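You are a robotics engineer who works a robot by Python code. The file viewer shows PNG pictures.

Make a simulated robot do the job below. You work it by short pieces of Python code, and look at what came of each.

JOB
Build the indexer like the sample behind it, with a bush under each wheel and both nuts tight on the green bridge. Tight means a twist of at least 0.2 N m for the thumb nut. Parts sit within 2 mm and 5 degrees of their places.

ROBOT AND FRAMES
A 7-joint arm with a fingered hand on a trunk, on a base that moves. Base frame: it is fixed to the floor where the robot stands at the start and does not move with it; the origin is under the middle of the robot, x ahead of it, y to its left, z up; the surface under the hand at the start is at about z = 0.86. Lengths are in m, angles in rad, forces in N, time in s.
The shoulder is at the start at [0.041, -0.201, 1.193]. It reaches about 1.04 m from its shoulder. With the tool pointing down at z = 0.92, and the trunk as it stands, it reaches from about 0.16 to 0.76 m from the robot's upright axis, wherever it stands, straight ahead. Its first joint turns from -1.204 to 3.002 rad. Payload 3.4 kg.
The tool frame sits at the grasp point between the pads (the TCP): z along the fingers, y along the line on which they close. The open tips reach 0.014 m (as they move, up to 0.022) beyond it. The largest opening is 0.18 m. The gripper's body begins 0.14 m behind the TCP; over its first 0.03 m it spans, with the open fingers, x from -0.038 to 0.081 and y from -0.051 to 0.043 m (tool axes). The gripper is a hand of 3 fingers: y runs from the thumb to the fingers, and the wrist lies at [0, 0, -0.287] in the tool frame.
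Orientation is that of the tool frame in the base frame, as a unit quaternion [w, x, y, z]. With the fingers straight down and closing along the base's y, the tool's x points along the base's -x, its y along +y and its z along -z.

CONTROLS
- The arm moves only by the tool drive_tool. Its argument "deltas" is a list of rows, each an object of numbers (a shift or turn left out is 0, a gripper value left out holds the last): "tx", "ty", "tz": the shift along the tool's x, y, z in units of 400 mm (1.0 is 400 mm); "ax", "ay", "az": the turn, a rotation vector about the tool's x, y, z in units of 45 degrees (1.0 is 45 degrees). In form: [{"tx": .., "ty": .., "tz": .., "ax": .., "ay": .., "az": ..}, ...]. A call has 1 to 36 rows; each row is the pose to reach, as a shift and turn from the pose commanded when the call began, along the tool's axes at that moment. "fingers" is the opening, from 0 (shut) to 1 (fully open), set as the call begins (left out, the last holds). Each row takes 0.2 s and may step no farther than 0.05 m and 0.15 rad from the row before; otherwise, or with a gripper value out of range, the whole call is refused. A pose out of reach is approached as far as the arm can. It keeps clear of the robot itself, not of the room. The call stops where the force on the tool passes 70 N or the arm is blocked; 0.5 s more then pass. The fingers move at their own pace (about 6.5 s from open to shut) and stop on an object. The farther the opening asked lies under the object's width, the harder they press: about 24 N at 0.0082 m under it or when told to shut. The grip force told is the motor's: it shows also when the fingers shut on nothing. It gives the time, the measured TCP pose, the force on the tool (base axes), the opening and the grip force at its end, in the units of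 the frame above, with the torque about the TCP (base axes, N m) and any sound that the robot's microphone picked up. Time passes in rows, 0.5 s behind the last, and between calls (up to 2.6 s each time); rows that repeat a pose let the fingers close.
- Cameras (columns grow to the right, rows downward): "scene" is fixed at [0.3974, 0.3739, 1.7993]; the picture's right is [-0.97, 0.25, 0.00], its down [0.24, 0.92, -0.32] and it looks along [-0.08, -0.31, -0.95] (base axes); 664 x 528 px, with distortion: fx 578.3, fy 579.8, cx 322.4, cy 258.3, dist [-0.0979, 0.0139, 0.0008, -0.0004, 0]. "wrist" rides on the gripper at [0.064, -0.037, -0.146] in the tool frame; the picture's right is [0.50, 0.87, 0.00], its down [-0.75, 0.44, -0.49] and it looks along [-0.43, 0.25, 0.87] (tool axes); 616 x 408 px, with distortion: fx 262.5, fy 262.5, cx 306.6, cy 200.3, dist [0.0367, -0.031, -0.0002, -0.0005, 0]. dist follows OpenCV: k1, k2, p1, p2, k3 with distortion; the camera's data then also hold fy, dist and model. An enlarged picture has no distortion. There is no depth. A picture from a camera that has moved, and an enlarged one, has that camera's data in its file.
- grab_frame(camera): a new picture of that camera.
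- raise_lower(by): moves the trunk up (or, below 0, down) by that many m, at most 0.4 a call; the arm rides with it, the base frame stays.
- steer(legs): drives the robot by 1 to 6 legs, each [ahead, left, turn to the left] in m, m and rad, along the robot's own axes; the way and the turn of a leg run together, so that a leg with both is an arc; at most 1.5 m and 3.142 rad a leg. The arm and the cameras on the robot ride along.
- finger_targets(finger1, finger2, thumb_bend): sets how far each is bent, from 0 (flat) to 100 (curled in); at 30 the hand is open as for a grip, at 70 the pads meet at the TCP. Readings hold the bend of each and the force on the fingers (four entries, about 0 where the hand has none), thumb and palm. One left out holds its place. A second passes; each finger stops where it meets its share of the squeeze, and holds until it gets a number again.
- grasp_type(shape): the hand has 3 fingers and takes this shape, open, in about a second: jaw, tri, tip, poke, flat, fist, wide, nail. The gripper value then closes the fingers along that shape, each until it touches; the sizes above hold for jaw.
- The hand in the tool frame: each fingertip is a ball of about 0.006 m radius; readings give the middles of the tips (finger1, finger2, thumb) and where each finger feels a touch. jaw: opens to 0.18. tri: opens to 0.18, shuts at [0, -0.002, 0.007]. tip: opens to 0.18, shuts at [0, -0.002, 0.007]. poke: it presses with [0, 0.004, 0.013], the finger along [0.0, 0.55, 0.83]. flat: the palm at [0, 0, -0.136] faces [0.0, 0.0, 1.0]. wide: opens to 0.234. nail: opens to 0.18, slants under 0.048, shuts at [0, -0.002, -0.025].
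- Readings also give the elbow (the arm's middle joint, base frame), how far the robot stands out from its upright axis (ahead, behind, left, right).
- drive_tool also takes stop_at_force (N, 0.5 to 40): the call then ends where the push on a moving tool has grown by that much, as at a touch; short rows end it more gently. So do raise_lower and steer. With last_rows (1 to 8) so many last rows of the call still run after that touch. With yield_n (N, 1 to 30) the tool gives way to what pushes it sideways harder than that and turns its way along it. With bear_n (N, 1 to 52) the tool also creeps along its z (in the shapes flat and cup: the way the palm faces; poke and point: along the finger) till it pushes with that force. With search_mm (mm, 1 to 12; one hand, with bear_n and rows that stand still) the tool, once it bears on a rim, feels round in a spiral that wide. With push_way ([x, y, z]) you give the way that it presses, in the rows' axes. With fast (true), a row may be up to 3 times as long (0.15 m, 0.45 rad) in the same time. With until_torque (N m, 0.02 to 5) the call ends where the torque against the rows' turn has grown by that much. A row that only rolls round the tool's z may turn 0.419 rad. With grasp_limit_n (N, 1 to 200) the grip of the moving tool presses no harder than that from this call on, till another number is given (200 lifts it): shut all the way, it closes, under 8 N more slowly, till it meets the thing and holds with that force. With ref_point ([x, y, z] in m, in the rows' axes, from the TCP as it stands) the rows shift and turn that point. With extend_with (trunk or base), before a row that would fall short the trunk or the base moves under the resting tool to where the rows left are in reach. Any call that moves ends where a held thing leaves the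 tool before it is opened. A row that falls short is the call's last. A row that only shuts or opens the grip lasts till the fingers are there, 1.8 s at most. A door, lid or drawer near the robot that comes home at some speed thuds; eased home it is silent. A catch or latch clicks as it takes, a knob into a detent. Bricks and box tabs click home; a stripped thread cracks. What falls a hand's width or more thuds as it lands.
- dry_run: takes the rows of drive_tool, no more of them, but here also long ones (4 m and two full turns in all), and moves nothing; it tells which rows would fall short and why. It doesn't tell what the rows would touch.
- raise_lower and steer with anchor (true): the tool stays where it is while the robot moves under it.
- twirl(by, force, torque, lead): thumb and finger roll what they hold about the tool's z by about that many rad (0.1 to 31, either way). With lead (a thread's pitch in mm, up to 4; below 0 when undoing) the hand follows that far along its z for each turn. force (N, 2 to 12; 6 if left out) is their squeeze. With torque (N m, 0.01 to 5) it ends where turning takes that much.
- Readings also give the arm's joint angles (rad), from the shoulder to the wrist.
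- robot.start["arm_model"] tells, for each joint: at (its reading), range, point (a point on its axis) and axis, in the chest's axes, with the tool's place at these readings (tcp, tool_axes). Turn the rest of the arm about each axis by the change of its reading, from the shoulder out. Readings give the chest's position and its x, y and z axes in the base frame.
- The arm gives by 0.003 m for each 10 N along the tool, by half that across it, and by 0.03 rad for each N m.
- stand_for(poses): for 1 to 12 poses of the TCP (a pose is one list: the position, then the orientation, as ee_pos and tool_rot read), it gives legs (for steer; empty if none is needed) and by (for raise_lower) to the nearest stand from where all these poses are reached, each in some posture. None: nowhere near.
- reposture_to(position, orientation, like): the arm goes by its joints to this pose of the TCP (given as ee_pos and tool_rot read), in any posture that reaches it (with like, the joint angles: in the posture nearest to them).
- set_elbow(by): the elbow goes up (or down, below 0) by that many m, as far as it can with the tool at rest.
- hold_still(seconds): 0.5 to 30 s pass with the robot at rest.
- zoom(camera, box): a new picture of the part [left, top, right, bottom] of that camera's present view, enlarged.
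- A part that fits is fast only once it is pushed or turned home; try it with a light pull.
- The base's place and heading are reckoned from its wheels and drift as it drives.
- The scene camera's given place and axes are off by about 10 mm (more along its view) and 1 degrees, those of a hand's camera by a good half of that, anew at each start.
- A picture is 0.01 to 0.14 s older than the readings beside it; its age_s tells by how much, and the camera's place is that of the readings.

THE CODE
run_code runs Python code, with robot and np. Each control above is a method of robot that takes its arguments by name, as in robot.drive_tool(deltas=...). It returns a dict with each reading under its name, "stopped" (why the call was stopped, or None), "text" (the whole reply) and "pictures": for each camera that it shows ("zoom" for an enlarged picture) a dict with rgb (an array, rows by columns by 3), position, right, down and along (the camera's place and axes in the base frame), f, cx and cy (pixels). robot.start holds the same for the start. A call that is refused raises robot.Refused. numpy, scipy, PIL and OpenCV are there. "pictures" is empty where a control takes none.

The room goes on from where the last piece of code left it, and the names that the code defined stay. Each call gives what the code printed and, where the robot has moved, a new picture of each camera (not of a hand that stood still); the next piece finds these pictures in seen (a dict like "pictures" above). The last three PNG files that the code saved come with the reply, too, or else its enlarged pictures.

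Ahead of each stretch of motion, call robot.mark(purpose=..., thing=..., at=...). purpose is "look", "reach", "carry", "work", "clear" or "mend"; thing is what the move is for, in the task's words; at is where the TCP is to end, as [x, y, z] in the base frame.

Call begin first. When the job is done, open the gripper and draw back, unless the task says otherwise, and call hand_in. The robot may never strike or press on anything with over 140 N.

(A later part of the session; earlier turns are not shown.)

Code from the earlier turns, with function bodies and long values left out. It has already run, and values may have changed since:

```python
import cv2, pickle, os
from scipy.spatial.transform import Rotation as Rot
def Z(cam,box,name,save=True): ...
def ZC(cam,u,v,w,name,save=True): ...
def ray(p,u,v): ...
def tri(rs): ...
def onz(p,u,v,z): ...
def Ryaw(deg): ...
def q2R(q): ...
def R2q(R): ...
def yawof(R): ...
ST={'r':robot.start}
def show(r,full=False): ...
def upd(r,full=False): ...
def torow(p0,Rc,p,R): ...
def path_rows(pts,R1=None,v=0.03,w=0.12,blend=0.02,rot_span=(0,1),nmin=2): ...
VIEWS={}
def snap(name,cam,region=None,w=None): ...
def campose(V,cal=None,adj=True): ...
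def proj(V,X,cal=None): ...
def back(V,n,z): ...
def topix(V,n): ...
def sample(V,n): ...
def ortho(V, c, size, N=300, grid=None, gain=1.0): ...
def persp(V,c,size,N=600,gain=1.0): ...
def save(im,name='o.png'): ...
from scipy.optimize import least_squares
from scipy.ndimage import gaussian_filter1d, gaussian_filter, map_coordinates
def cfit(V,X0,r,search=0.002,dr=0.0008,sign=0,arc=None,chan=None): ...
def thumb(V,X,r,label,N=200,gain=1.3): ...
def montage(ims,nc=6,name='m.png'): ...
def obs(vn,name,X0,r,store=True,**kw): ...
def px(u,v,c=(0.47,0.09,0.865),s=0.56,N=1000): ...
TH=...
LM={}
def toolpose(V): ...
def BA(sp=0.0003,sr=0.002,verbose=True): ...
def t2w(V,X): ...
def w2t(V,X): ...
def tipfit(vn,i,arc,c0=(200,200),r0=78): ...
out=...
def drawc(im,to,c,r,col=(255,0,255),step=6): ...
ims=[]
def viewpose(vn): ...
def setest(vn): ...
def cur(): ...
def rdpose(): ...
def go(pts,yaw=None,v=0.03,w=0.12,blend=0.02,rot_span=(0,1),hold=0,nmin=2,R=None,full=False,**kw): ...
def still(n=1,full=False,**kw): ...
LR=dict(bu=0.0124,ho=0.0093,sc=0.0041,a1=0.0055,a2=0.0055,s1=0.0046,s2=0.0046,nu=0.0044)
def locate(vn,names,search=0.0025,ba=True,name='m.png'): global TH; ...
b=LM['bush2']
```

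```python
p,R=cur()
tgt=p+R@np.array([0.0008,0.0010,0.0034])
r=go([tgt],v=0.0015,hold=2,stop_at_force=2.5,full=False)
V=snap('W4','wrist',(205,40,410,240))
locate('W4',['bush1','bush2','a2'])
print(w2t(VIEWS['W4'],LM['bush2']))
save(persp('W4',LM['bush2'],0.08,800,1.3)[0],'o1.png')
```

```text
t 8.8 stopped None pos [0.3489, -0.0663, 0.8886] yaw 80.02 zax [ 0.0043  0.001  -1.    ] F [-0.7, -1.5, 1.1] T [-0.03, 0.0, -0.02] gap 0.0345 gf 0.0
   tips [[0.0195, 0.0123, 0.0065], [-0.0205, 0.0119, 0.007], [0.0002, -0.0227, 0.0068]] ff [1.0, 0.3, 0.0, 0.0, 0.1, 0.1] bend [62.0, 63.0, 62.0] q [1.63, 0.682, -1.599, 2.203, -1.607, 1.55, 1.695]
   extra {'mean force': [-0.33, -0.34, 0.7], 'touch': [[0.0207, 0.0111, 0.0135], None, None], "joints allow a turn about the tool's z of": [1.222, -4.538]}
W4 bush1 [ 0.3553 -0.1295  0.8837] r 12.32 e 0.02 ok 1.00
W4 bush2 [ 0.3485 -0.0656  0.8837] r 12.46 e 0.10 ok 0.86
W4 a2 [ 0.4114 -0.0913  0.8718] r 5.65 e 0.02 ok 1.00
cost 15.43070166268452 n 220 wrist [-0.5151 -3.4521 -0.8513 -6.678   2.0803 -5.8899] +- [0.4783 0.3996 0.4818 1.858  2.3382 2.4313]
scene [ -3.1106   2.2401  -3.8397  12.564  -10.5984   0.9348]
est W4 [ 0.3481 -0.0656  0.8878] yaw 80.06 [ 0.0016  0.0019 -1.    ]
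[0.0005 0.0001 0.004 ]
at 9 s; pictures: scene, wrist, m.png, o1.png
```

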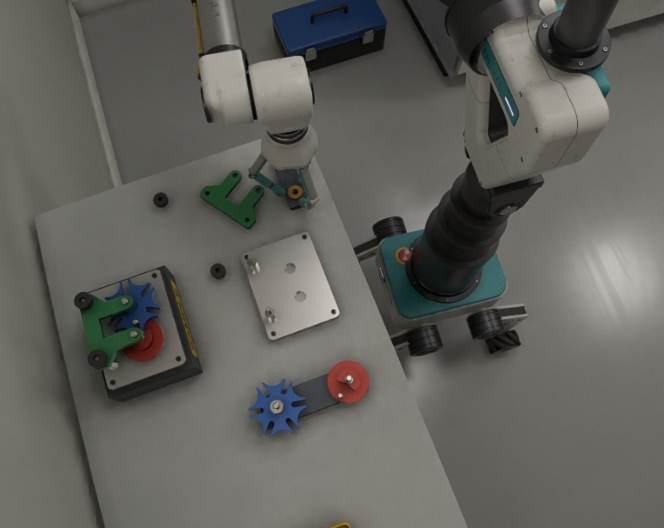

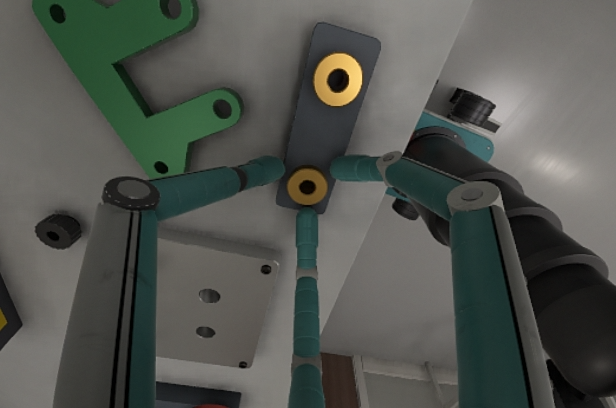

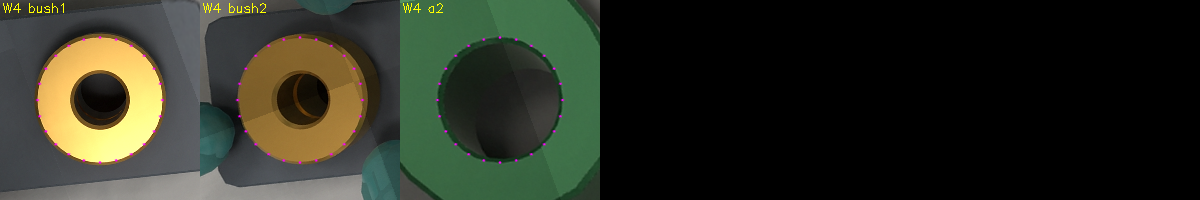

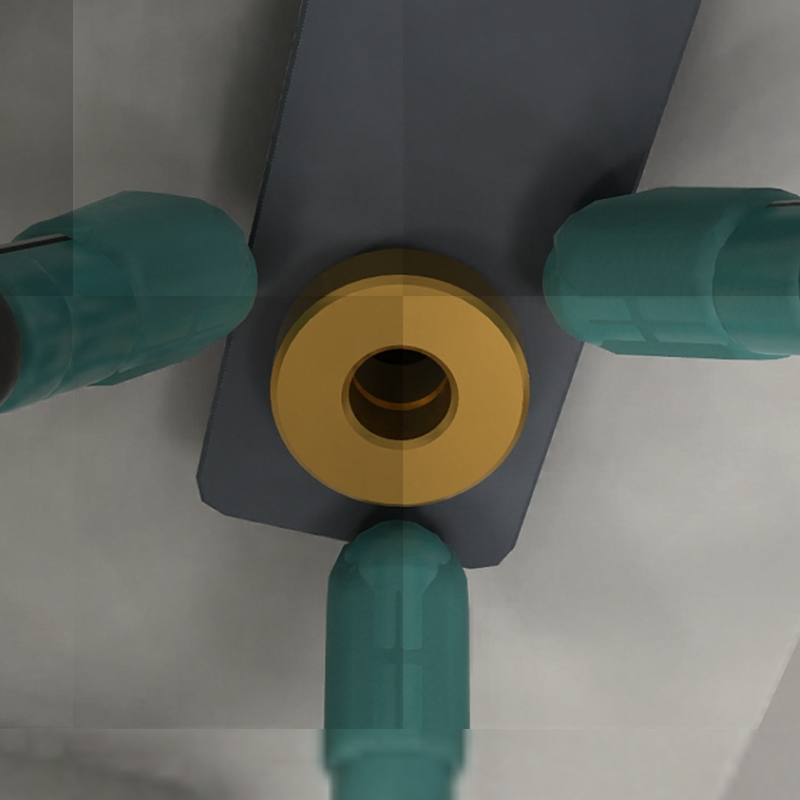

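```python
r=still(1,fingers=0.0,grasp_limit_n=14)
V=snap('W5','wrist',(256,45,358,249))
save(persp('W5',LM['bush2'],0.06,600,1.3)[0],'o1.png')
```

```text
t 10.2 stopped None pos [0.3491, -0.0663, 0.8884] yaw 80.02 zax [ 0.0043  0.001  -1.    ] F [1.1, 0.3, 0.3] T [-0.01, -0.02, 0.01] gap 0.0229 gf 14.0
   tips [[0.0145, 0.0086, 0.0062], [-0.015, 0.0092, 0.0065], [-0.0005, -0.0158, 0.0065]] ff [11.8, 12.4, 0.0, 0.1, 12.4, 0.1] bend [66.0, 65.0, 65.0] q [1.63, 0.682, -1.6, 2.201, -1.607, 1.548, 1.695]
   extra {'mean force': [0.07, 0.1, 1.34], 'touch': [[0.0111, 0.0071, 0.0069], [-0.0115, 0.0077, 0.0071], [-0.0002, -0.011, 0.0065]], "joints allow a turn about the tool's z of": [1.222, -4.538]}
at 10 s; pictures: scene, wrist, o1.png
```

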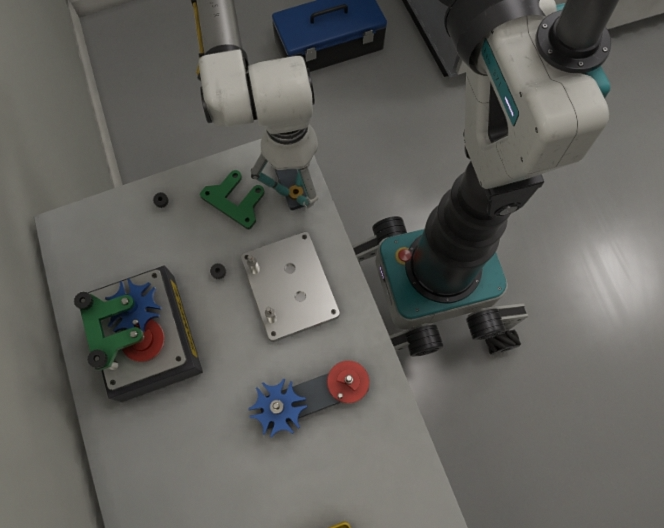

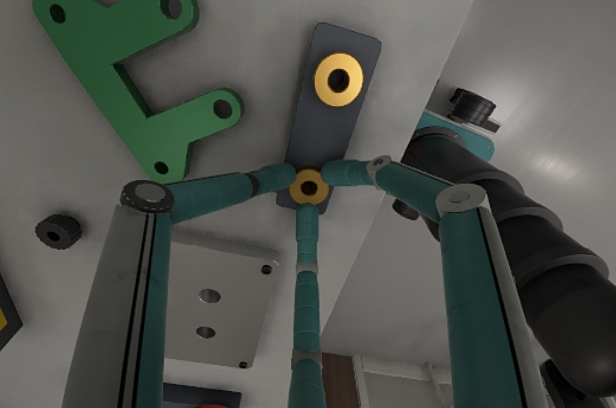

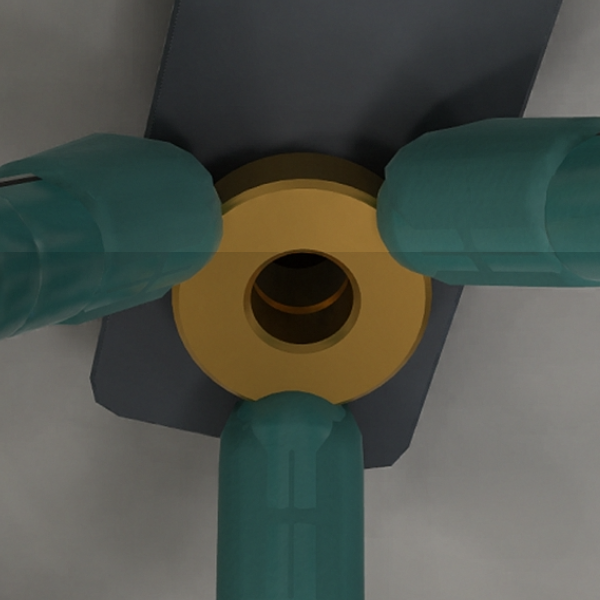

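```python
p,R=cur();h2=LM['hole2']
robot.mark(purpose='carry',thing='bush',at=[h2[0],h2[1],0.888])
r=go([p+[0,0,0.04],[h2[0],h2[1],0.928],[h2[0],h2[1],0.907]],v=0.016,blend=0.02)
V=snap('W6','wrist')
save(persp('W6',LM['hole2']+[0,0,0.015],0.06,800,1.3)[0],'o1.png')
```

```text
t 14.8 stopped None pos [0.3844, 0.1187, 0.9078] yaw 80.18 zax [ 0.0043  0.001  -1.    ] F [0.8, 0.5, -0.5] T [0.04, 0.0, -0.01] gap 0.0212 gf 13.9
   tips [[0.0117, 0.006, 0.0058], [-0.0117, 0.0076, 0.0065], [-0.0005, -0.0104, 0.0052]] ff [11.6, 12.8, 0.0, 0.0, 13.6, 0.1] bend [67.0, 67.0, 66.0] q [1.663, 0.171, -1.581, 1.78, -1.559, 1.56, 1.782]
   extra {'touch': [[0.0117, 0.006, 0.012], [-0.0108, 0.0082, 0.0125], [-0.0012, -0.0114, 0.0115]], "joints allow a turn about the tool's z of": [1.222, -4.712]}
at 15 s; pictures: scene, wrist, o1.png
```

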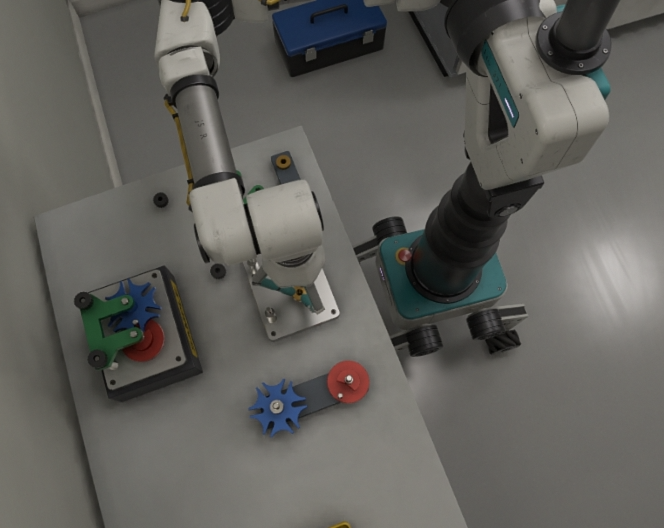

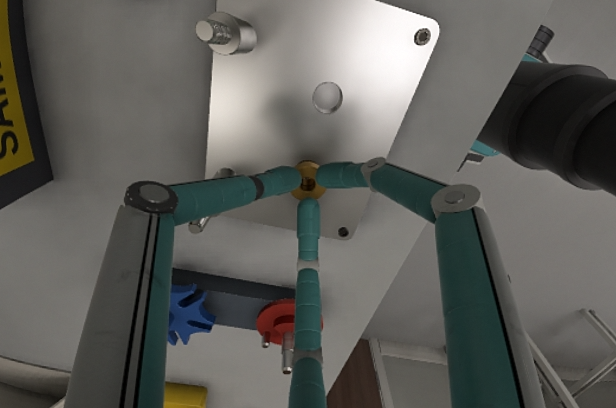

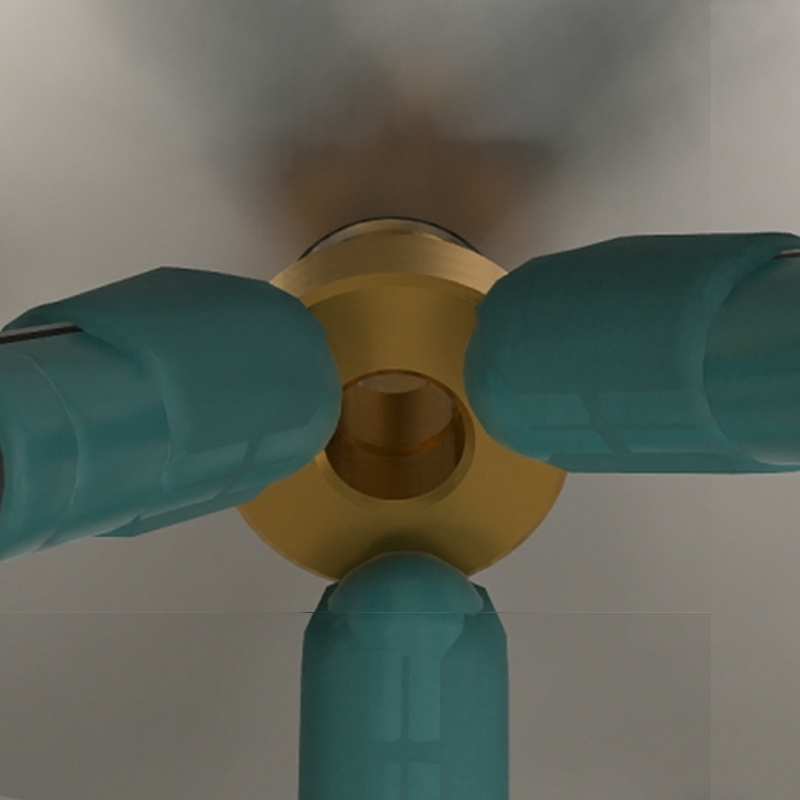

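```python
locate('W6',['scA','hole1','scC'],name='m0.png')
def efit(vn,circ,c0,size=0.05,N=900,tilt=True,fixz=None,band=(10,5,3),gain=1.8,mask=None,zprior=None,t0=(0,0),tsig=0.1):
    """fit the pose of a stack of coaxial circles; circ = [(r,dz,[(a0,a1),..] base azimuths)]"""
    V=VIEWS[vn];im,to,fr=persp(V,c0,size,N,gain);f=np.sqrt(im.astype(float)+4)
    f=np.stack([gaussian_filter(f[...,k],1.3) for k in range(3)],-1)
    teal=(im[...,1].astype(float)>1.35*im[...,0]+3)&(im[...,2].astype(float)>0.8*im[...,1])&(im[...,2].astype(float)<1.15*im[...,1]);teal=cv2.dilate(teal.astype(np.uint8),np.ones((19,19)))
    loc=[];nrm=[]
    for r,dz,arcs in circ:
        t=np.radians(np.concatenate([np.arange(a,b,2.) for a,b in arcs]));loc.append(np.stack([r*np.cos(t),r*np.sin(t),dz+0*t],-1));nrm.append(np.stack([-np.sin(t),np.cos(t),0*t],-1))
    loc=np.concatenate(loc);tan=np.concatenate(nrm)
    W=lambda a,l:a[:3]+l@Rot.from_rotvec([a[3],a[4],0]).as_matrix().T
    a=np.r_[c0,t0]
    for bd in band:
        P=to(W(a,loc));T=to(W(a,loc+1e-5*tan))-P;T/=np.linalg.norm(T,axis=1)[:,None];n=np.stack([T[:,1],-T[:,0]],-1)
        o=np.arange(-bd,bd+.01,0.25);Q=P[:,None]+o[None,:,None]*n[:,None]
        pr=np.stack([map_coordinates(f[...,k],[Q[...,1],Q[...,0]],order=1) for k in range(3)],-1)
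        g=np.linalg.norm(np.gradient(pr,axis=1),axis=-1)*np.exp(-0.5*(o/bd)**2);k=g.argmax(1)
        E=Q[np.arange(len(k)),k];ok=(k>0)&(k<len(o)-1)&(map_coordinates(teal,[E[:,1],E[:,0]],order=0)==0)&(g.max(1)>0.015)
        def res(a):
            return np.r_[((to(W(a,loc[ok]))-E[ok])*n[ok]).sum(1),(a[3:]-t0)/(tsig if tilt else 1e-5),[] if zprior is None else [(a[2]-zprior[0])/zprior[1]]]
        s=least_squares(res,a,loss='soft_l1',x_scale=[1e-3,1e-3,1e-3,.03,.03]);a=s.x
    sd=np.sqrt(np.diag(np.linalg.inv(s.jac.T@s.jac)))
    for p in to(W(a,loc[ok]))[::2]: cv2.circle(im,(int(round(p[0]*16)),int(round(p[1]*16))),14,(255,0,255),-1,cv2.LINE_AA,4)
    ax=Rot.from_rotvec([a[3],a[4],0]).as_matrix()[:,2]
    print(vn,'c',a[:3],'axis',ax,'sd',sd*1e3,'rms px %.2f'%np.sqrt(np.mean(s.fun**2)),'n',ok.sum(),'tool',w2t(V,a[:3]))
    return a[:3],ax,im
def camaz(vn,X):
    d=campose(VIEWS[vn])[0]-X;return np.degrees(np.arctan2(d[1],d[0]))
TH=[]
b=LM['bush1']
for r_,dr in[(0.0124,.0002),(0.013,.0002),(0.0058,.0003),(0.0051,.0003)]: obs('W4','t',b-[0,0,0.0006*(r_ in(0.013,0.0051))],r_,False,search=0.0003,dr=dr)
b=LM['bush2'];az=camaz('W4',b)
im,to,fr=persp('W4',b,0.04,700,2.5)
for r_,dz in [(0.0124,0),(0.013,-0.0006),(0.013,-0.0074),(0.0058,0),(0.0052,-0.0006),(0.0052,-0.008),(0.0052,-0.017)]: drawc(im,to,b+[0,0,dz],r_)
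V=VIEWS['W6'];c=t2w(V,[0,0.0005,0.009])
im2,to,fr=persp('W6',c,0.04,700,2.)
for r_,dz in [(0.0124,0),(0.013,-0.0006),(0.013,-0.0074),(0.0058,0),(0.0052,-0.0006),(0.0052,-0.008),(0.0052,-0.017)]: drawc(im2,to,c+[0,0,dz],r_)
montage([im,im2],2,'m1.png')
```

```text
W6 scA [0.3525 0.0188 0.8786] r 4.16 e 0.03 ok 1.00
W6 hole1 [0.3894 0.067  0.8758] r 9.48 e 0.02 ok 1.00
W6 scC [0.3374 0.1579 0.8786] r 4.19 e 0.05 ok 0.98
cost 16.046461767521546 n 232 wrist [-0.5327 -3.4251 -0.8351 -6.5486  2.2195 -5.3159] +- [0.444  0.3858 0.478  1.775  2.0775 2.0706]
scene [ -3.4293   3.4173  -5.4624  13.0658 -10.1247   1.3726]
est W6 [0.3839 0.118  0.9067] yaw 80.08 [ 0.0019  0.0022 -1.    ]
W4 t [ 0.3549 -0.1297  0.8833] r 12.33 e 0.02 ok 1.00
W4 t [ 0.3552 -0.1298  0.8827] r 12.78 e 0.09 ok 0.84
W4 t [ 0.3549 -0.1297  0.8833] r 5.88 e 0.02 ok 1.00
W4 t [ 0.3549 -0.1297  0.8827] r 5.15 e 0.02 ok 1.00
at 15 s; pictures: m0.png, m1.png
```

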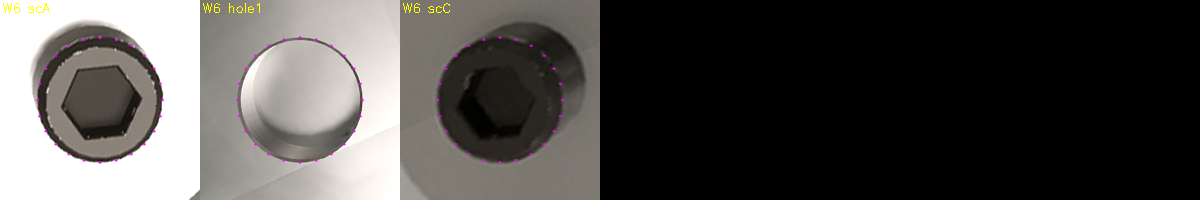

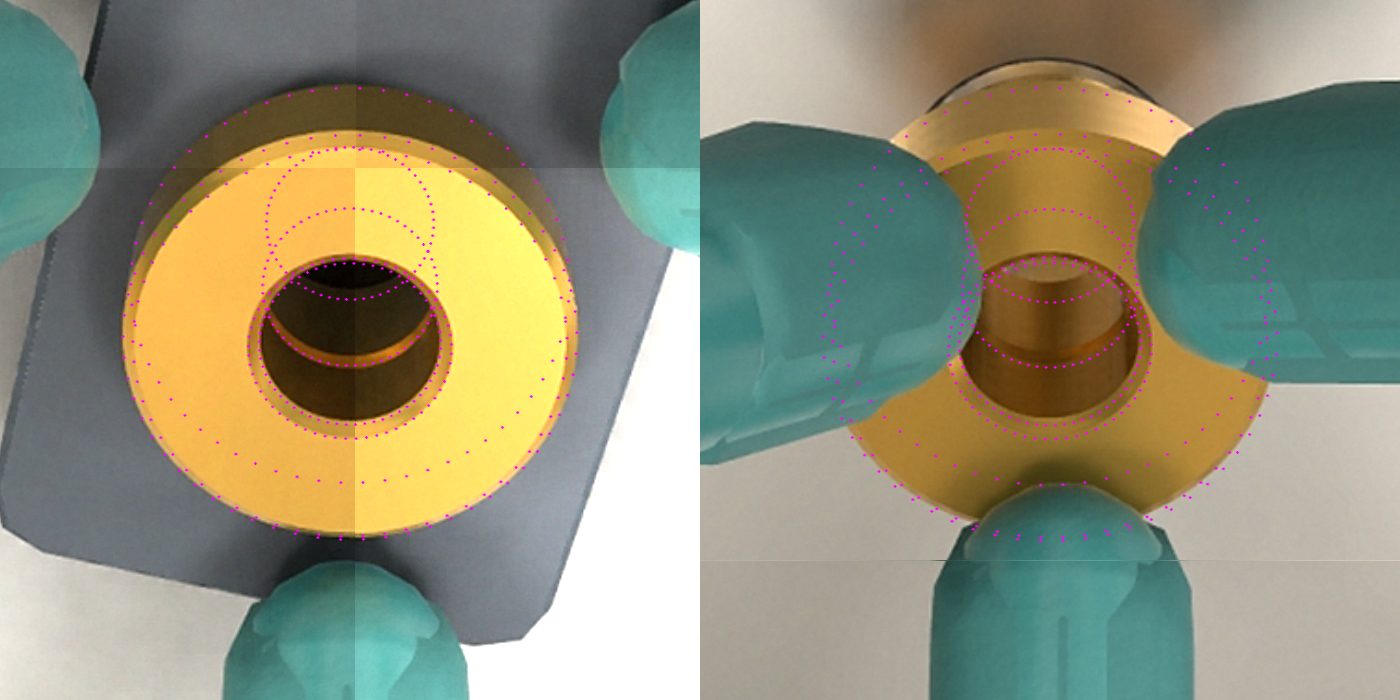

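```python
def bushfit(vn,c0,deep=True,**kw):
    az=camaz(vn,c0)
    circ=[(0.01233,0,[(az-110,az+110)]),(0.013,-0.0007,[(az-60,az+60)]),(0.013,-0.0007,[(az+100,az+150),(az+210,az+260)]),(0.013,-0.0073,[(az-60,az+60)]),(0.00588,0,[(az+60,az+300)]),(0.00515,-0.0007,[(az+70,az+290)])]
    if deep: circ+=[(0.00515,BD,[(az+150,az+210)])]
    return efit(vn,circ,c0,size=0.04,N=700,gain=2,**kw)
BD=-0.0183
c1,a1,im1=bushfit('W4',LM['bush2'],band=(5,3,2))
c2,a2,im2=bushfit('W6',t2w(VIEWS['W6'],[0,0.0004,0.0102]),band=(6,4,3,2))
montage([im1,im2],2,'m1.png')
print(LM['hole2'],LM['hole1'],cur())
TH=[];az=camaz('W6',LM['hole2']);obs('W6','hole2',LM['hole2'],0.00948,False,search=0.0003,dr=0.0,arc=[(az-45,az+45)]);
```

```text
W4 c [ 0.348  -0.066   0.8834] axis [ 0.0032 -0.0038  1.    ] sd [0.0084 0.02   0.0444 0.7313 1.1955] rms px 0.26 n 541 tool [0.0005 0.0001 0.0042]
W6 c [0.3838 0.1175 0.8984] axis [-0.0111  0.0179  0.9998] sd [0.0133 0.0281 0.0623 0.8856 1.6648] rms px 0.30 n 336 tool [0.0005 0.0001 0.0083]
[0.3836 0.1185 0.8753] [0.3892 0.0667 0.8752] (array([0.3839, 0.118 , 0.9067]), array([[-0.1722, -0.9851,  0.0019],
       [-0.9851,  0.1722,  0.0022],
       [-0.0025, -0.0015, -1.    ]]))
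W6 hole2 [0.3836 0.1185 0.8753] r 9.07 e 0.02 ok 0.93
at 15 s; pictures: m1.png
```

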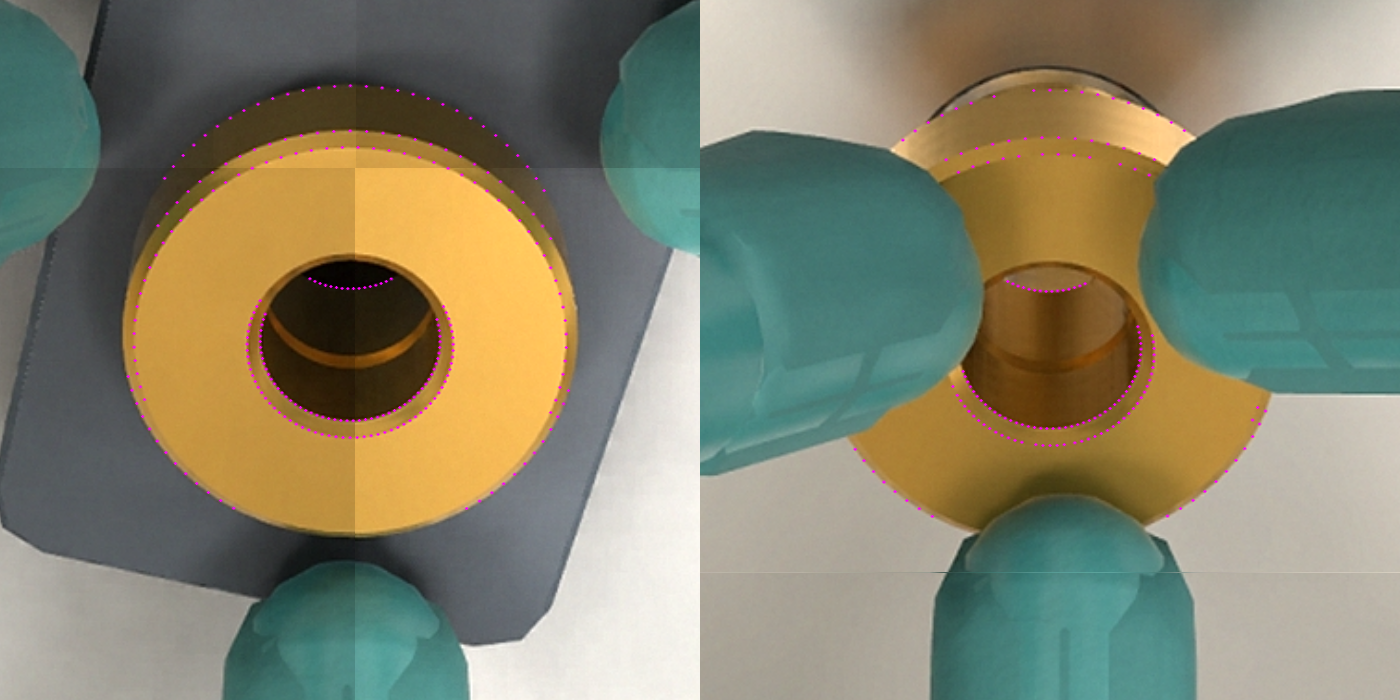

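```python
p,R=cur()
d=np.array([-0.0004,0.0012,0])
r=go([p+d+[0,0,-0.0015],p+d+[0,0,-0.0155]],v=0.0018,blend=0.001,hold=2,stop_at_force=5)
V=snap('W7','wrist',(256,10,460,282))
locate('W7',['scA','hole1','scC'],name='m0.png')
c2,a2,im2=bushfit('W7',t2w(VIEWS['W7'],[0.0005,0.0001,0.008]),deep=False,band=(20,10,6,4,3,2));save(im2)
```

```text
t 17.9 stopped None pos [0.3843, 0.1185, 0.8911] yaw 80.02 zax [ 0.0031  0.0026 -1.    ] F [-0.5, 0.0, 4.0] T [0.02, -0.01, -0.04] gap 0.0212 gf 14.0
   tips [[0.0124, 0.0059, 0.0052], [-0.0118, 0.008, 0.0052], [-0.0005, -0.0104, 0.0052]] ff [12.1, 13.9, 0.0, 0.0, 12.7, 0.0] bend [67.0, 67.0, 66.0] q [1.644, 0.168, -1.599, 1.773, -1.581, 1.543, 1.78]
   extra {'mean force': [-1.14, -0.82, 3.91], 'touch': [[0.0112, 0.0063, 0.0121], [-0.0108, 0.0079, 0.0122], [-0.001, -0.0133, 0.0119]], "joints allow a turn about the tool's z of": [1.222, -4.712]}
W7 scA [0.3522 0.0175 0.8781] r 4.19 e 0.03 ok 1.00
W7 hole1 [0.3891 0.0658 0.8752] r 9.49 e 0.02 ok 1.00
W7 scC [0.3371 0.1564 0.8781] r 4.17 e 0.05 ok 1.00
cost 17.475628897357055 n 244 wrist [-0.5098 -3.3668 -0.8318 -6.2375  2.0616 -5.2477] +- [0.4295 0.3786 0.4774 1.7311 1.9683 1.9345]
scene [ -3.2532   3.1493  -4.4864  13.0987 -10.422    1.4633]
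est W7 [0.3841 0.119  0.8923] yaw 80.07 [ 0.0018  0.0021 -1.    ]
W7 c [0.3839 0.1181 0.8843] axis [-0.0043  0.0124  0.9999] sd [0.0157 0.0334 0.0758 1.8649 2.4586] rms px 0.24 n 302 tool [0.0009 0.0001 0.008 ]
at 18 s; pictures: scene, wrist, m0.png, o.png
```

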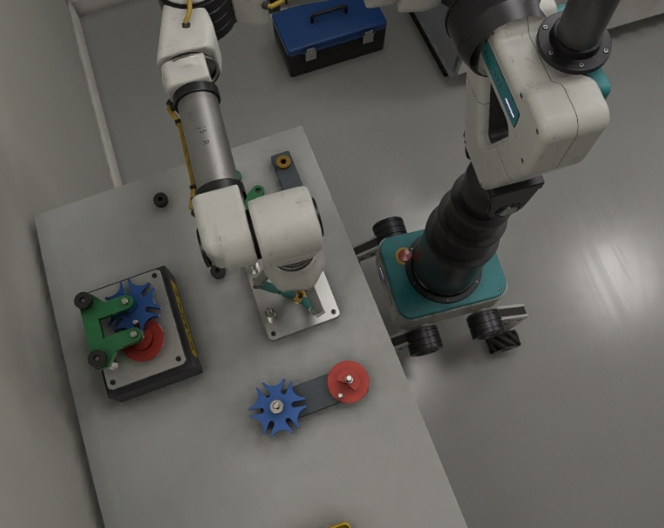

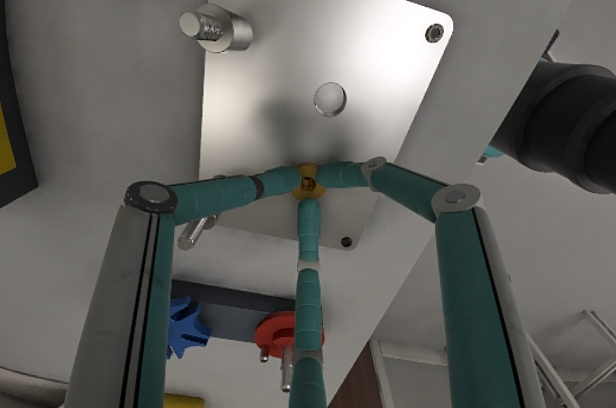

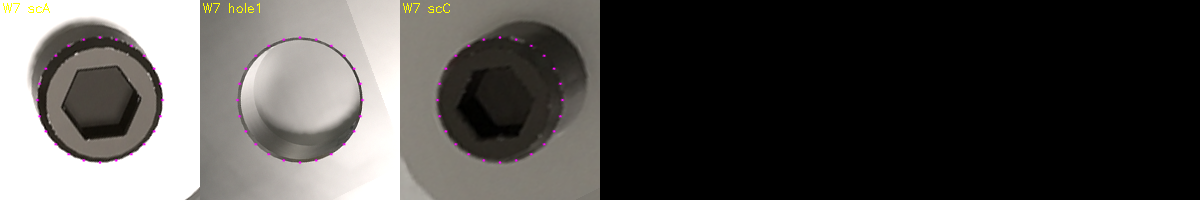

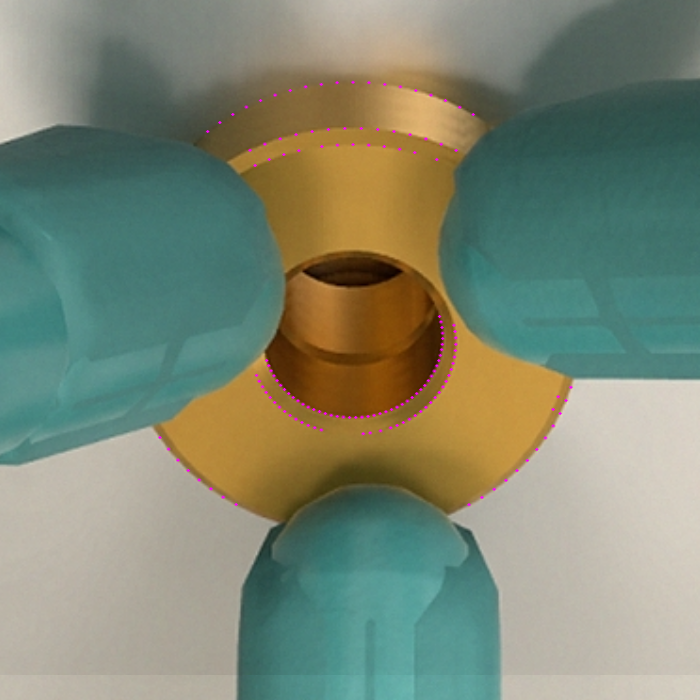

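```python
p,R=cur()
robot.mark(purpose='work',thing='bush',at=list(p-[0,0,0.002]))
r=go([p+[-0.0002,0.0,-0.005]],v=0.0015,hold=2,stop_at_force=18)
V=snap('W8','wrist',(256,10,460,282))
locate('W8',['scA','hole1','scC'],name='m0.png')
c2,a2,im2=bushfit('W8',t2w(VIEWS['W8'],[0.0005,0.0001,0.007]),deep=False,band=(20,10,6,4,3,2));save(im2);print(LM['hole2'])
```

```text
t 19.5 stopped None pos [0.3842, 0.1184, 0.8907] yaw 79.93 zax [ 0.0033  0.0054 -1.    ] F [-0.8, -0.7, 16.1] T [0.03, 0.03, -0.02] gap 0.0227 gf 14.1
   tips [[0.0124, 0.0059, 0.0052], [-0.0118, 0.008, 0.0052], [-0.0005, -0.0104, 0.0052]] ff [13.7, 15.2, 0.2, 0.0, 15.9, 0.0] bend [67.0, 67.0, 66.0] q [1.642, 0.169, -1.599, 1.775, -1.585, 1.541, 1.78]
   extra {'mean force': [-0.21, -0.54, 15.47], 'touch': [[0.0116, 0.0063, 0.0122], [-0.0107, 0.0084, 0.0119], [-0.0009, -0.012, 0.0117]], "joints allow a turn about the tool's z of": [1.222, -4.712]}
W8 scA [0.3511 0.0179 0.8782] r 4.22 e 0.03 ok 1.00
W8 hole1 [0.3882 0.0664 0.8753] r 9.38 e 0.09 ok 0.93
W8 scC [0.336  0.1582 0.8781] r 4.22 e 0.06 ok 0.99
cost 19.085304024199225 n 256 wrist [-0.5795 -3.3853 -0.8436 -6.3213  2.4702 -5.8088] +- [0.422  0.3738 0.4785 1.6999 1.9116 1.872 ]
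scene [ -3.1105   2.9599  -4.2746  13.0722 -10.482    0.8366]
est W8 [0.3839 0.1189 0.8925] yaw 80.06 [ 0.0059  0.0058 -1.    ]
W8 c [0.3838 0.1181 0.8847] axis [-0.0029  0.0049  1.    ] sd [0.0152 0.0328 0.0739 1.8681 2.463 ] rms px 0.21 n 305 tool [ 0.0009 -0.      0.0078]
[0.3835 0.1181 0.8755]
at 20 s; pictures: scene, wrist, m0.png, o.png
```

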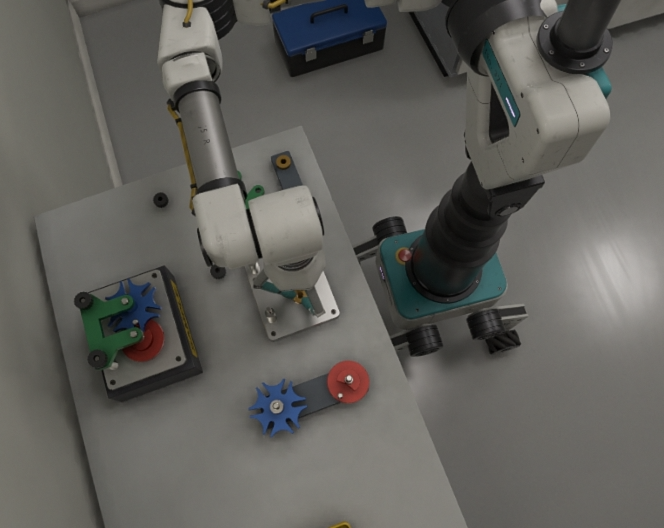

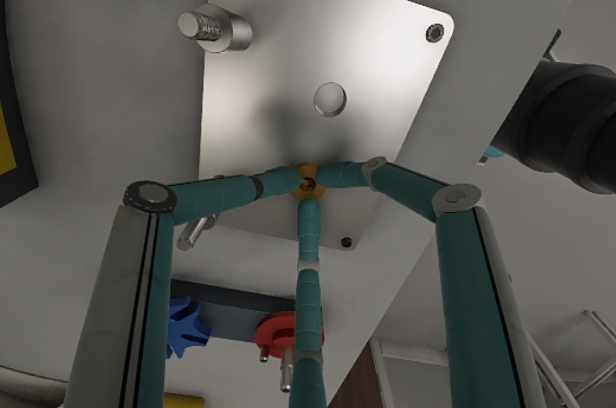

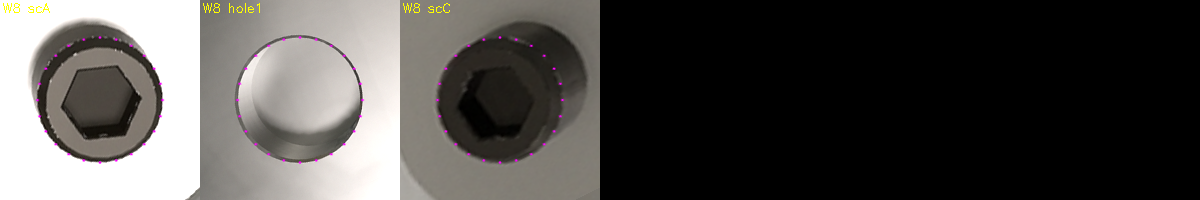

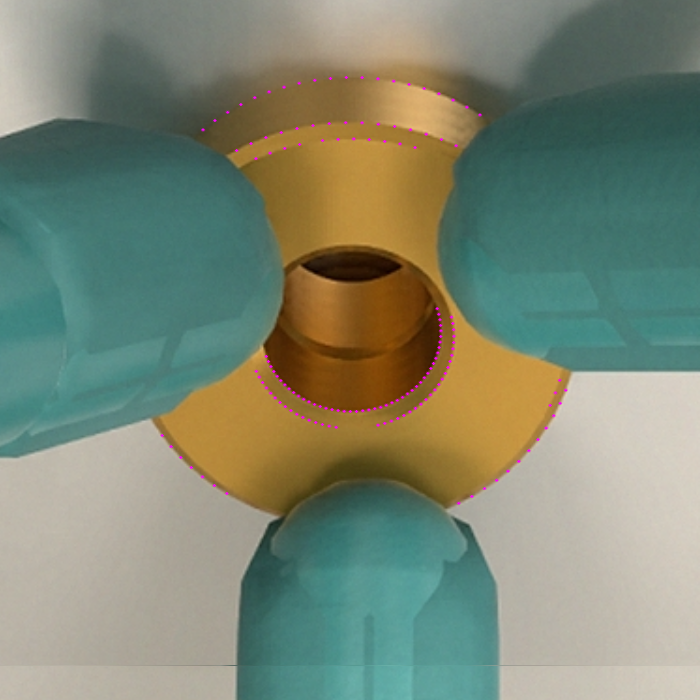

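```python
V=snap('S8','scene',(250,255,350,335))
im,to,fr=persp('S8',LM['hole2']+[0,0,0.006],0.05,700,1.3)
drawc(im,to,LM['hole2']+[0,0,0.0084],0.01233,step=12);drawc(im,to,LM['hole2']+[0,0,0.0011],0.013,step=12)
save(im)
# plate top from the outer chamfer edge of hole1
for vn in ['W1','W2','W3','W6','W7','W8']:
    az=camaz(vn,LM['hole1'])
ims=[]
for vn in ['W1','W2','W3','W7']:
    im,to,fr=persp(vn,LM['hole1'],0.024,500,1.5)
    drawc(im,to,LM['hole1']+[0,0,0.0004],0.0095,step=12);ims.append(im)
montage(ims,2)
```

```text
at 20 s; pictures: o.png, m.png
```

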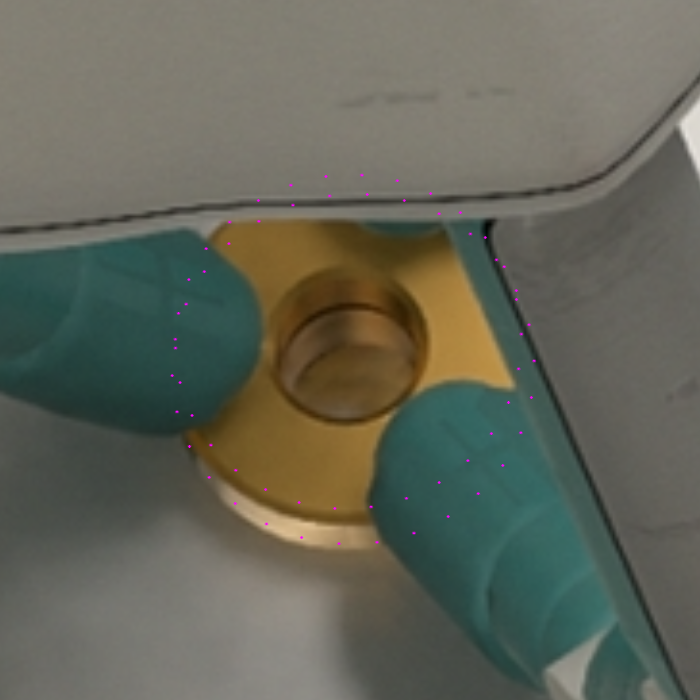

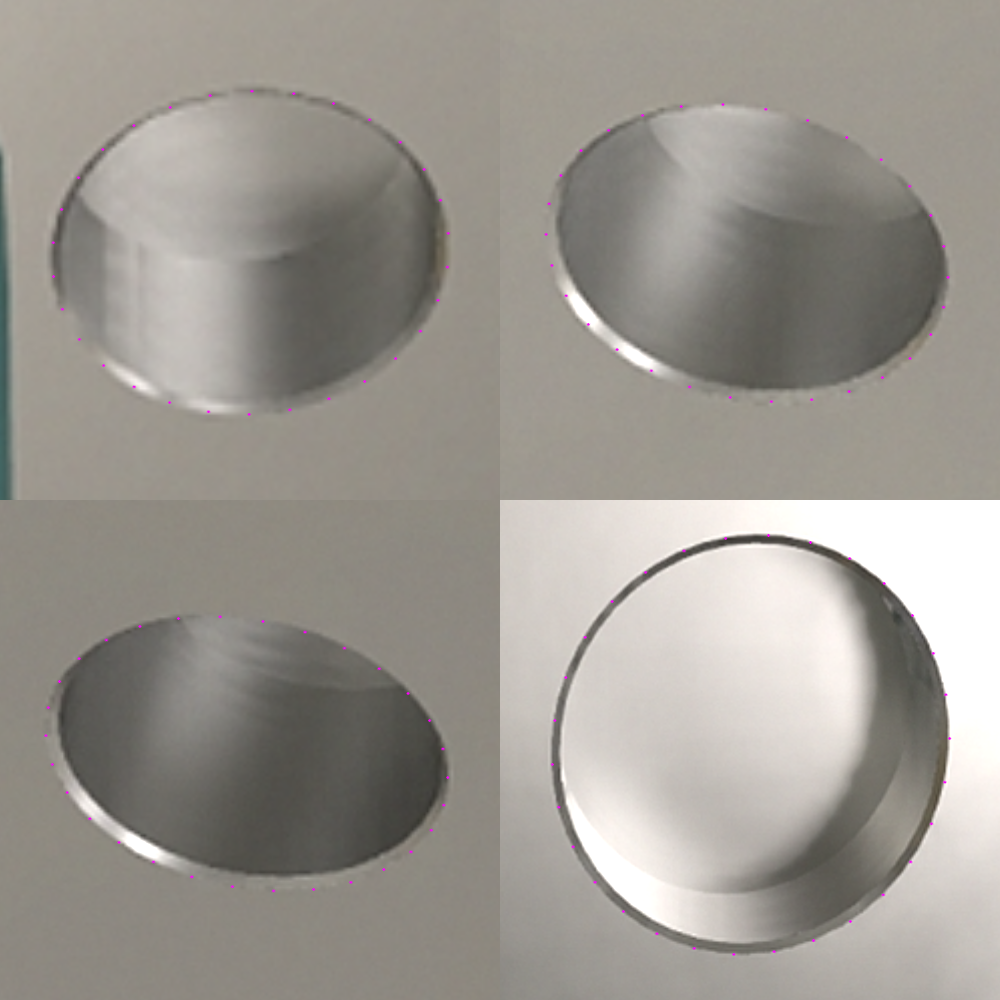

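```python
p,R=cur()
robot.mark(purpose='clear',thing='bush',at=list(p+[0,0,0.035]))
r=go([p+[0,0,0.0045]],v=0.004)
ST['est']=(p,Ryaw(80.05))
b=LM['bush1']
def go2(pts,wait=0,yaw=None,v=0.03,w=0.12,blend=0.02,rot_span=(0,1),hold=0,**kw):
    R1=cur()[1] if yaw is None else Ryaw(yaw)
    rows=path_rows(pts,R1,v,w,blend,rot_span);rows=[dict(tz=0.0)]*wait+rows+[rows[-1]]*hold
    assert len(rows)<=36,len(rows)
    r=upd(robot.drive_tool(deltas=rows,**kw))
    ST['est']=(np.array(pts[-1],float),R1) if r['stopped'] is None else rdpose()
    return r
r=still(1,fingers=0.19)
if r['finger_gap']>0.031:
    robot.mark(purpose='reach',thing='bush',at=[b[0],b[1],0.888])
    r=go2([p+[0,0,0.04],[b[0],b[1],0.93],[b[0],b[1],0.8935]],yaw=112,v=0.022,blend=0.025,rot_span=(0.25,0.85))
    V=snap('W9','wrist',(50,0,410,408))
    locate('W9',['bush1','a1','a2','scA'],name='m0.png')
    print(w2t(VIEWS['W9'],LM['bush1']))
    save(persp('W9',LM['hole2'],0.06,600,1.5)[0])
    snap('S9','scene',(235,225,345,345))
    save(persp('S9',LM['hole2'],0.06,600,1.2)[0],'o1.png')
```

```text
t 20.1 stopped None pos [0.3843, 0.1184, 0.8909] yaw 79.93 zax [ 0.0018  0.0041 -1.    ] F [-0.7, 0.8, 5.1] T [0.06, 0.05, -0.01] gap 0.0224 gf 14.1
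   tips [[0.0124, 0.0059, 0.0052], [-0.0118, 0.008, 0.0052], [-0.0005, -0.0104, 0.0052]] ff [12.1, 13.8, 0.0, 0.0, 12.8, 0.0] bend [67.0, 67.0, 66.0] q [1.642, 0.169, -1.599, 1.775, -1.583, 1.543, 1.778]
   extra {'touch': [[0.0113, 0.006, 0.0118], [-0.011, 0.0081, 0.0122], [-0.0009, -0.0121, 0.0122]], "joints allow a turn about the tool's z of": [1.222, -4.712]}
t 21.6 stopped None pos [0.3848, 0.1186, 0.8912] yaw 80.02 zax [ 0.0031  0.0026 -1.    ] F [0.4, 0.0, 0.0] T [0.03, 0.01, -0.07] gap 0.0344 gf 0.1
   tips [[0.021, 0.012, 0.0077], [-0.0207, 0.0125, 0.0069], [-0.0003, -0.0235, 0.0072]] ff [0.1, 0.1, 0.0, 0.0, 0.1, 0.0] bend [62.0, 62.0, 62.0] q [1.644, 0.168, -1.599, 1.775, -1.583, 1.545, 1.782]
   extra {'mean force': [-0.51, -0.24, 0.18], "joints allow a turn about the tool's z of": [1.222, -4.712]}
t 26.0 stopped None pos [0.3538, -0.1313, 0.8919] yaw 111.60 zax [-0.0022 -0.0033 -1.    ] F [0.8, -0.2, 0.5] T [-0.03, 0.0, 0.01] gap 0.0341 gf 0.0
   tips [[0.021, 0.012, 0.0077], [-0.0205, 0.0123, 0.0062], [-0.0003, -0.0235, 0.0072]] ff [0.0, 0.1, 0.0, 0.0, 0.0, 0.1] bend [62.0, 62.0, 62.0] q [1.602, 0.89, -1.559, 2.246, -1.606, 1.58, 0.979]
   extra {"joints allow a turn about the tool's z of": [1.92, -3.84]}
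W9 bush1 [ 0.3555 -0.1297  0.8836] r 12.40 e 0.03 ok 0.90
W9 a1 [ 0.4458 -0.1311  0.8717] r 5.70 e 0.02 ok 1.00
W9 a2 [ 0.4118 -0.0914  0.8717] r 5.69 e 0.03 ok 1.00
W9 scA [0.3528 0.0186 0.8783] r 4.25 e 0.09 ok 0.93
cost 20.946235539959552 n 270 wrist [-0.7166 -3.4053 -0.7533 -6.5597  3.0556 -6.6059] +- [0.3992 0.366  0.478  1.6423 1.8046 1.7579]
scene [ -3.3303   3.1063  -4.5904  13.2044 -10.3079  -0.2272]
est W9 [ 0.3528 -0.1321  0.8919] yaw 111.63 [-0.003 -0.004 -1.   ]
[-0.0014 -0.003   0.0082]
at 26 s; pictures: scene, wrist, m0.png, o.png, o1.png
```

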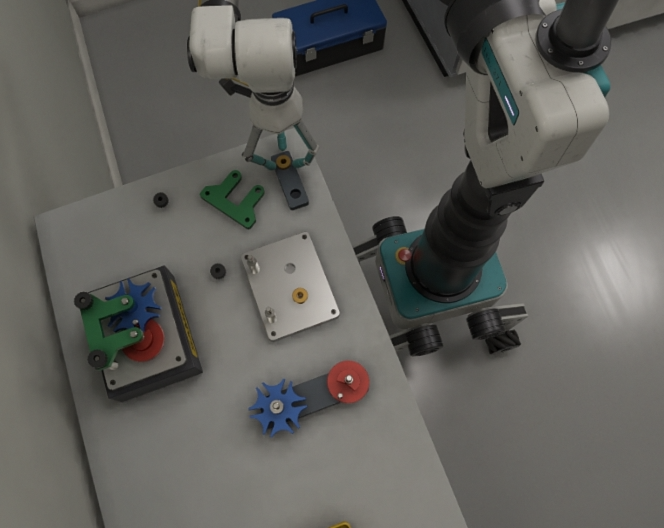

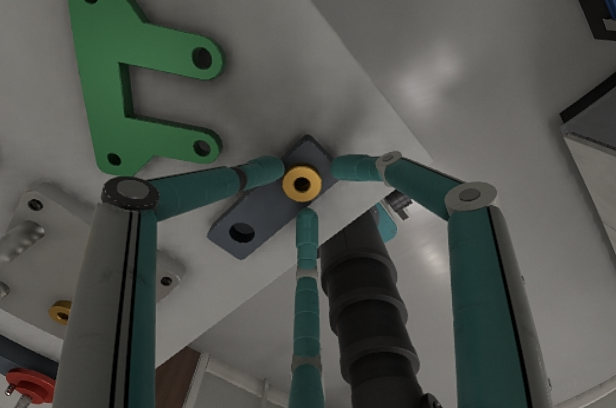

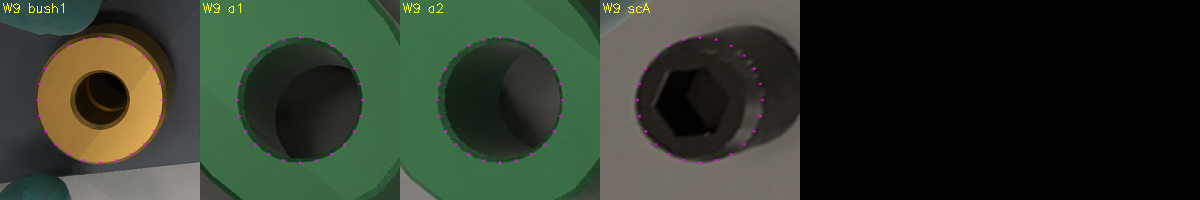

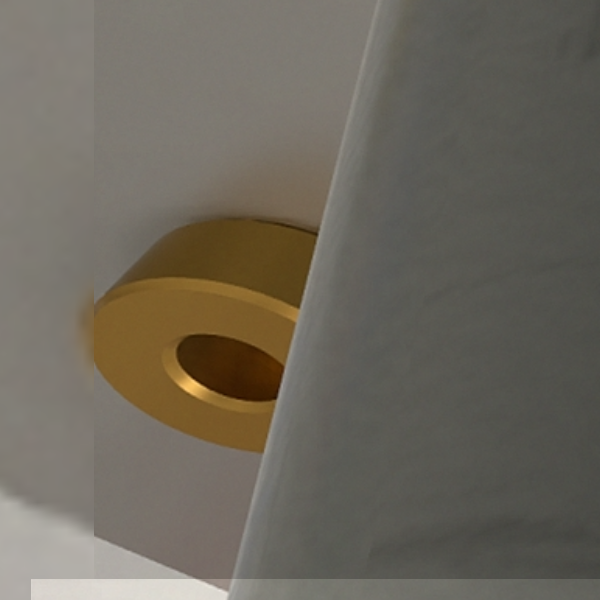

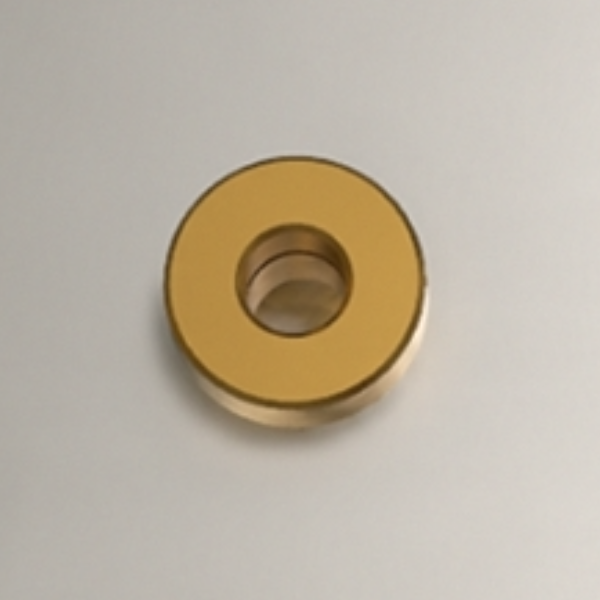

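```python
p,R=cur()
r=go([p+R@np.array([-0.0016,-0.003,0.0015]),p+R@np.array([-0.0017,-0.0032,0.0039])],v=0.002,blend=0.001,hold=1,stop_at_force=2.5)
V=snap('W10','wrist',(150,30,354,234))
locate('W10',['bush1','a1','a2'],name='m0.png')
o=w2t(VIEWS['W10'],LM['bush1']);print(o)
if np.hypot(o[0]-0.0003,o[1]-0.0003)<0.0009 and o[2]<0.0047:
    r=still(1,fingers=0.0,grasp_limit_n=8)
    V=snap('W11','wrist',(256,150,358,218))
    save(persp('W11',LM['bush1'],0.06,600,1.3)[0],'o1.png')
```

```text
t 27.2 stopped None pos [0.357, -0.1283, 0.8892] yaw 111.60 zax [-0.0022 -0.0033 -1.    ] F [0.8, -1.1, 1.2] T [0.02, 0.04, -0.05] gap 0.0342 gf 0.1
   tips [[0.0199, 0.0123, 0.0077], [-0.0205, 0.0123, 0.0062], [-0.0003, -0.0235, 0.0072]] ff [0.0, 0.0, 0.1, 0.1, 0.0, 0.0] bend [62.0, 62.0, 62.0] q [1.597, 0.878, -1.562, 2.236, -1.614, 1.576, 0.981]
   extra {"joints allow a turn about the tool's z of": [1.92, -3.84]}
W10 bush1 [ 0.3546 -0.1289  0.8837] r 12.35 e 0.03 ok 0.96
W10 a1 [ 0.4446 -0.1299  0.8717] r 5.68 e 0.02 ok 1.00
W10 a2 [ 0.4106 -0.0903  0.8717] r 5.68 e 0.02 ok 1.00
cost 21.971841977670657 n 282 wrist [-0.6357 -3.4178 -0.7657 -6.6073  2.8351 -6.2063] +- [0.3927 0.3629 0.468  1.6216 1.7796 1.692 ]
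scene [ -3.4293   3.0627  -4.0744  13.2541 -10.2108   0.1725]
est W10 [ 0.3553 -0.1282  0.8886] yaw 111.57 [-0.0015 -0.0045 -1.    ]
[0.0012 0.0008 0.0047]
at 27 s; pictures: scene, wrist, m0.png
```

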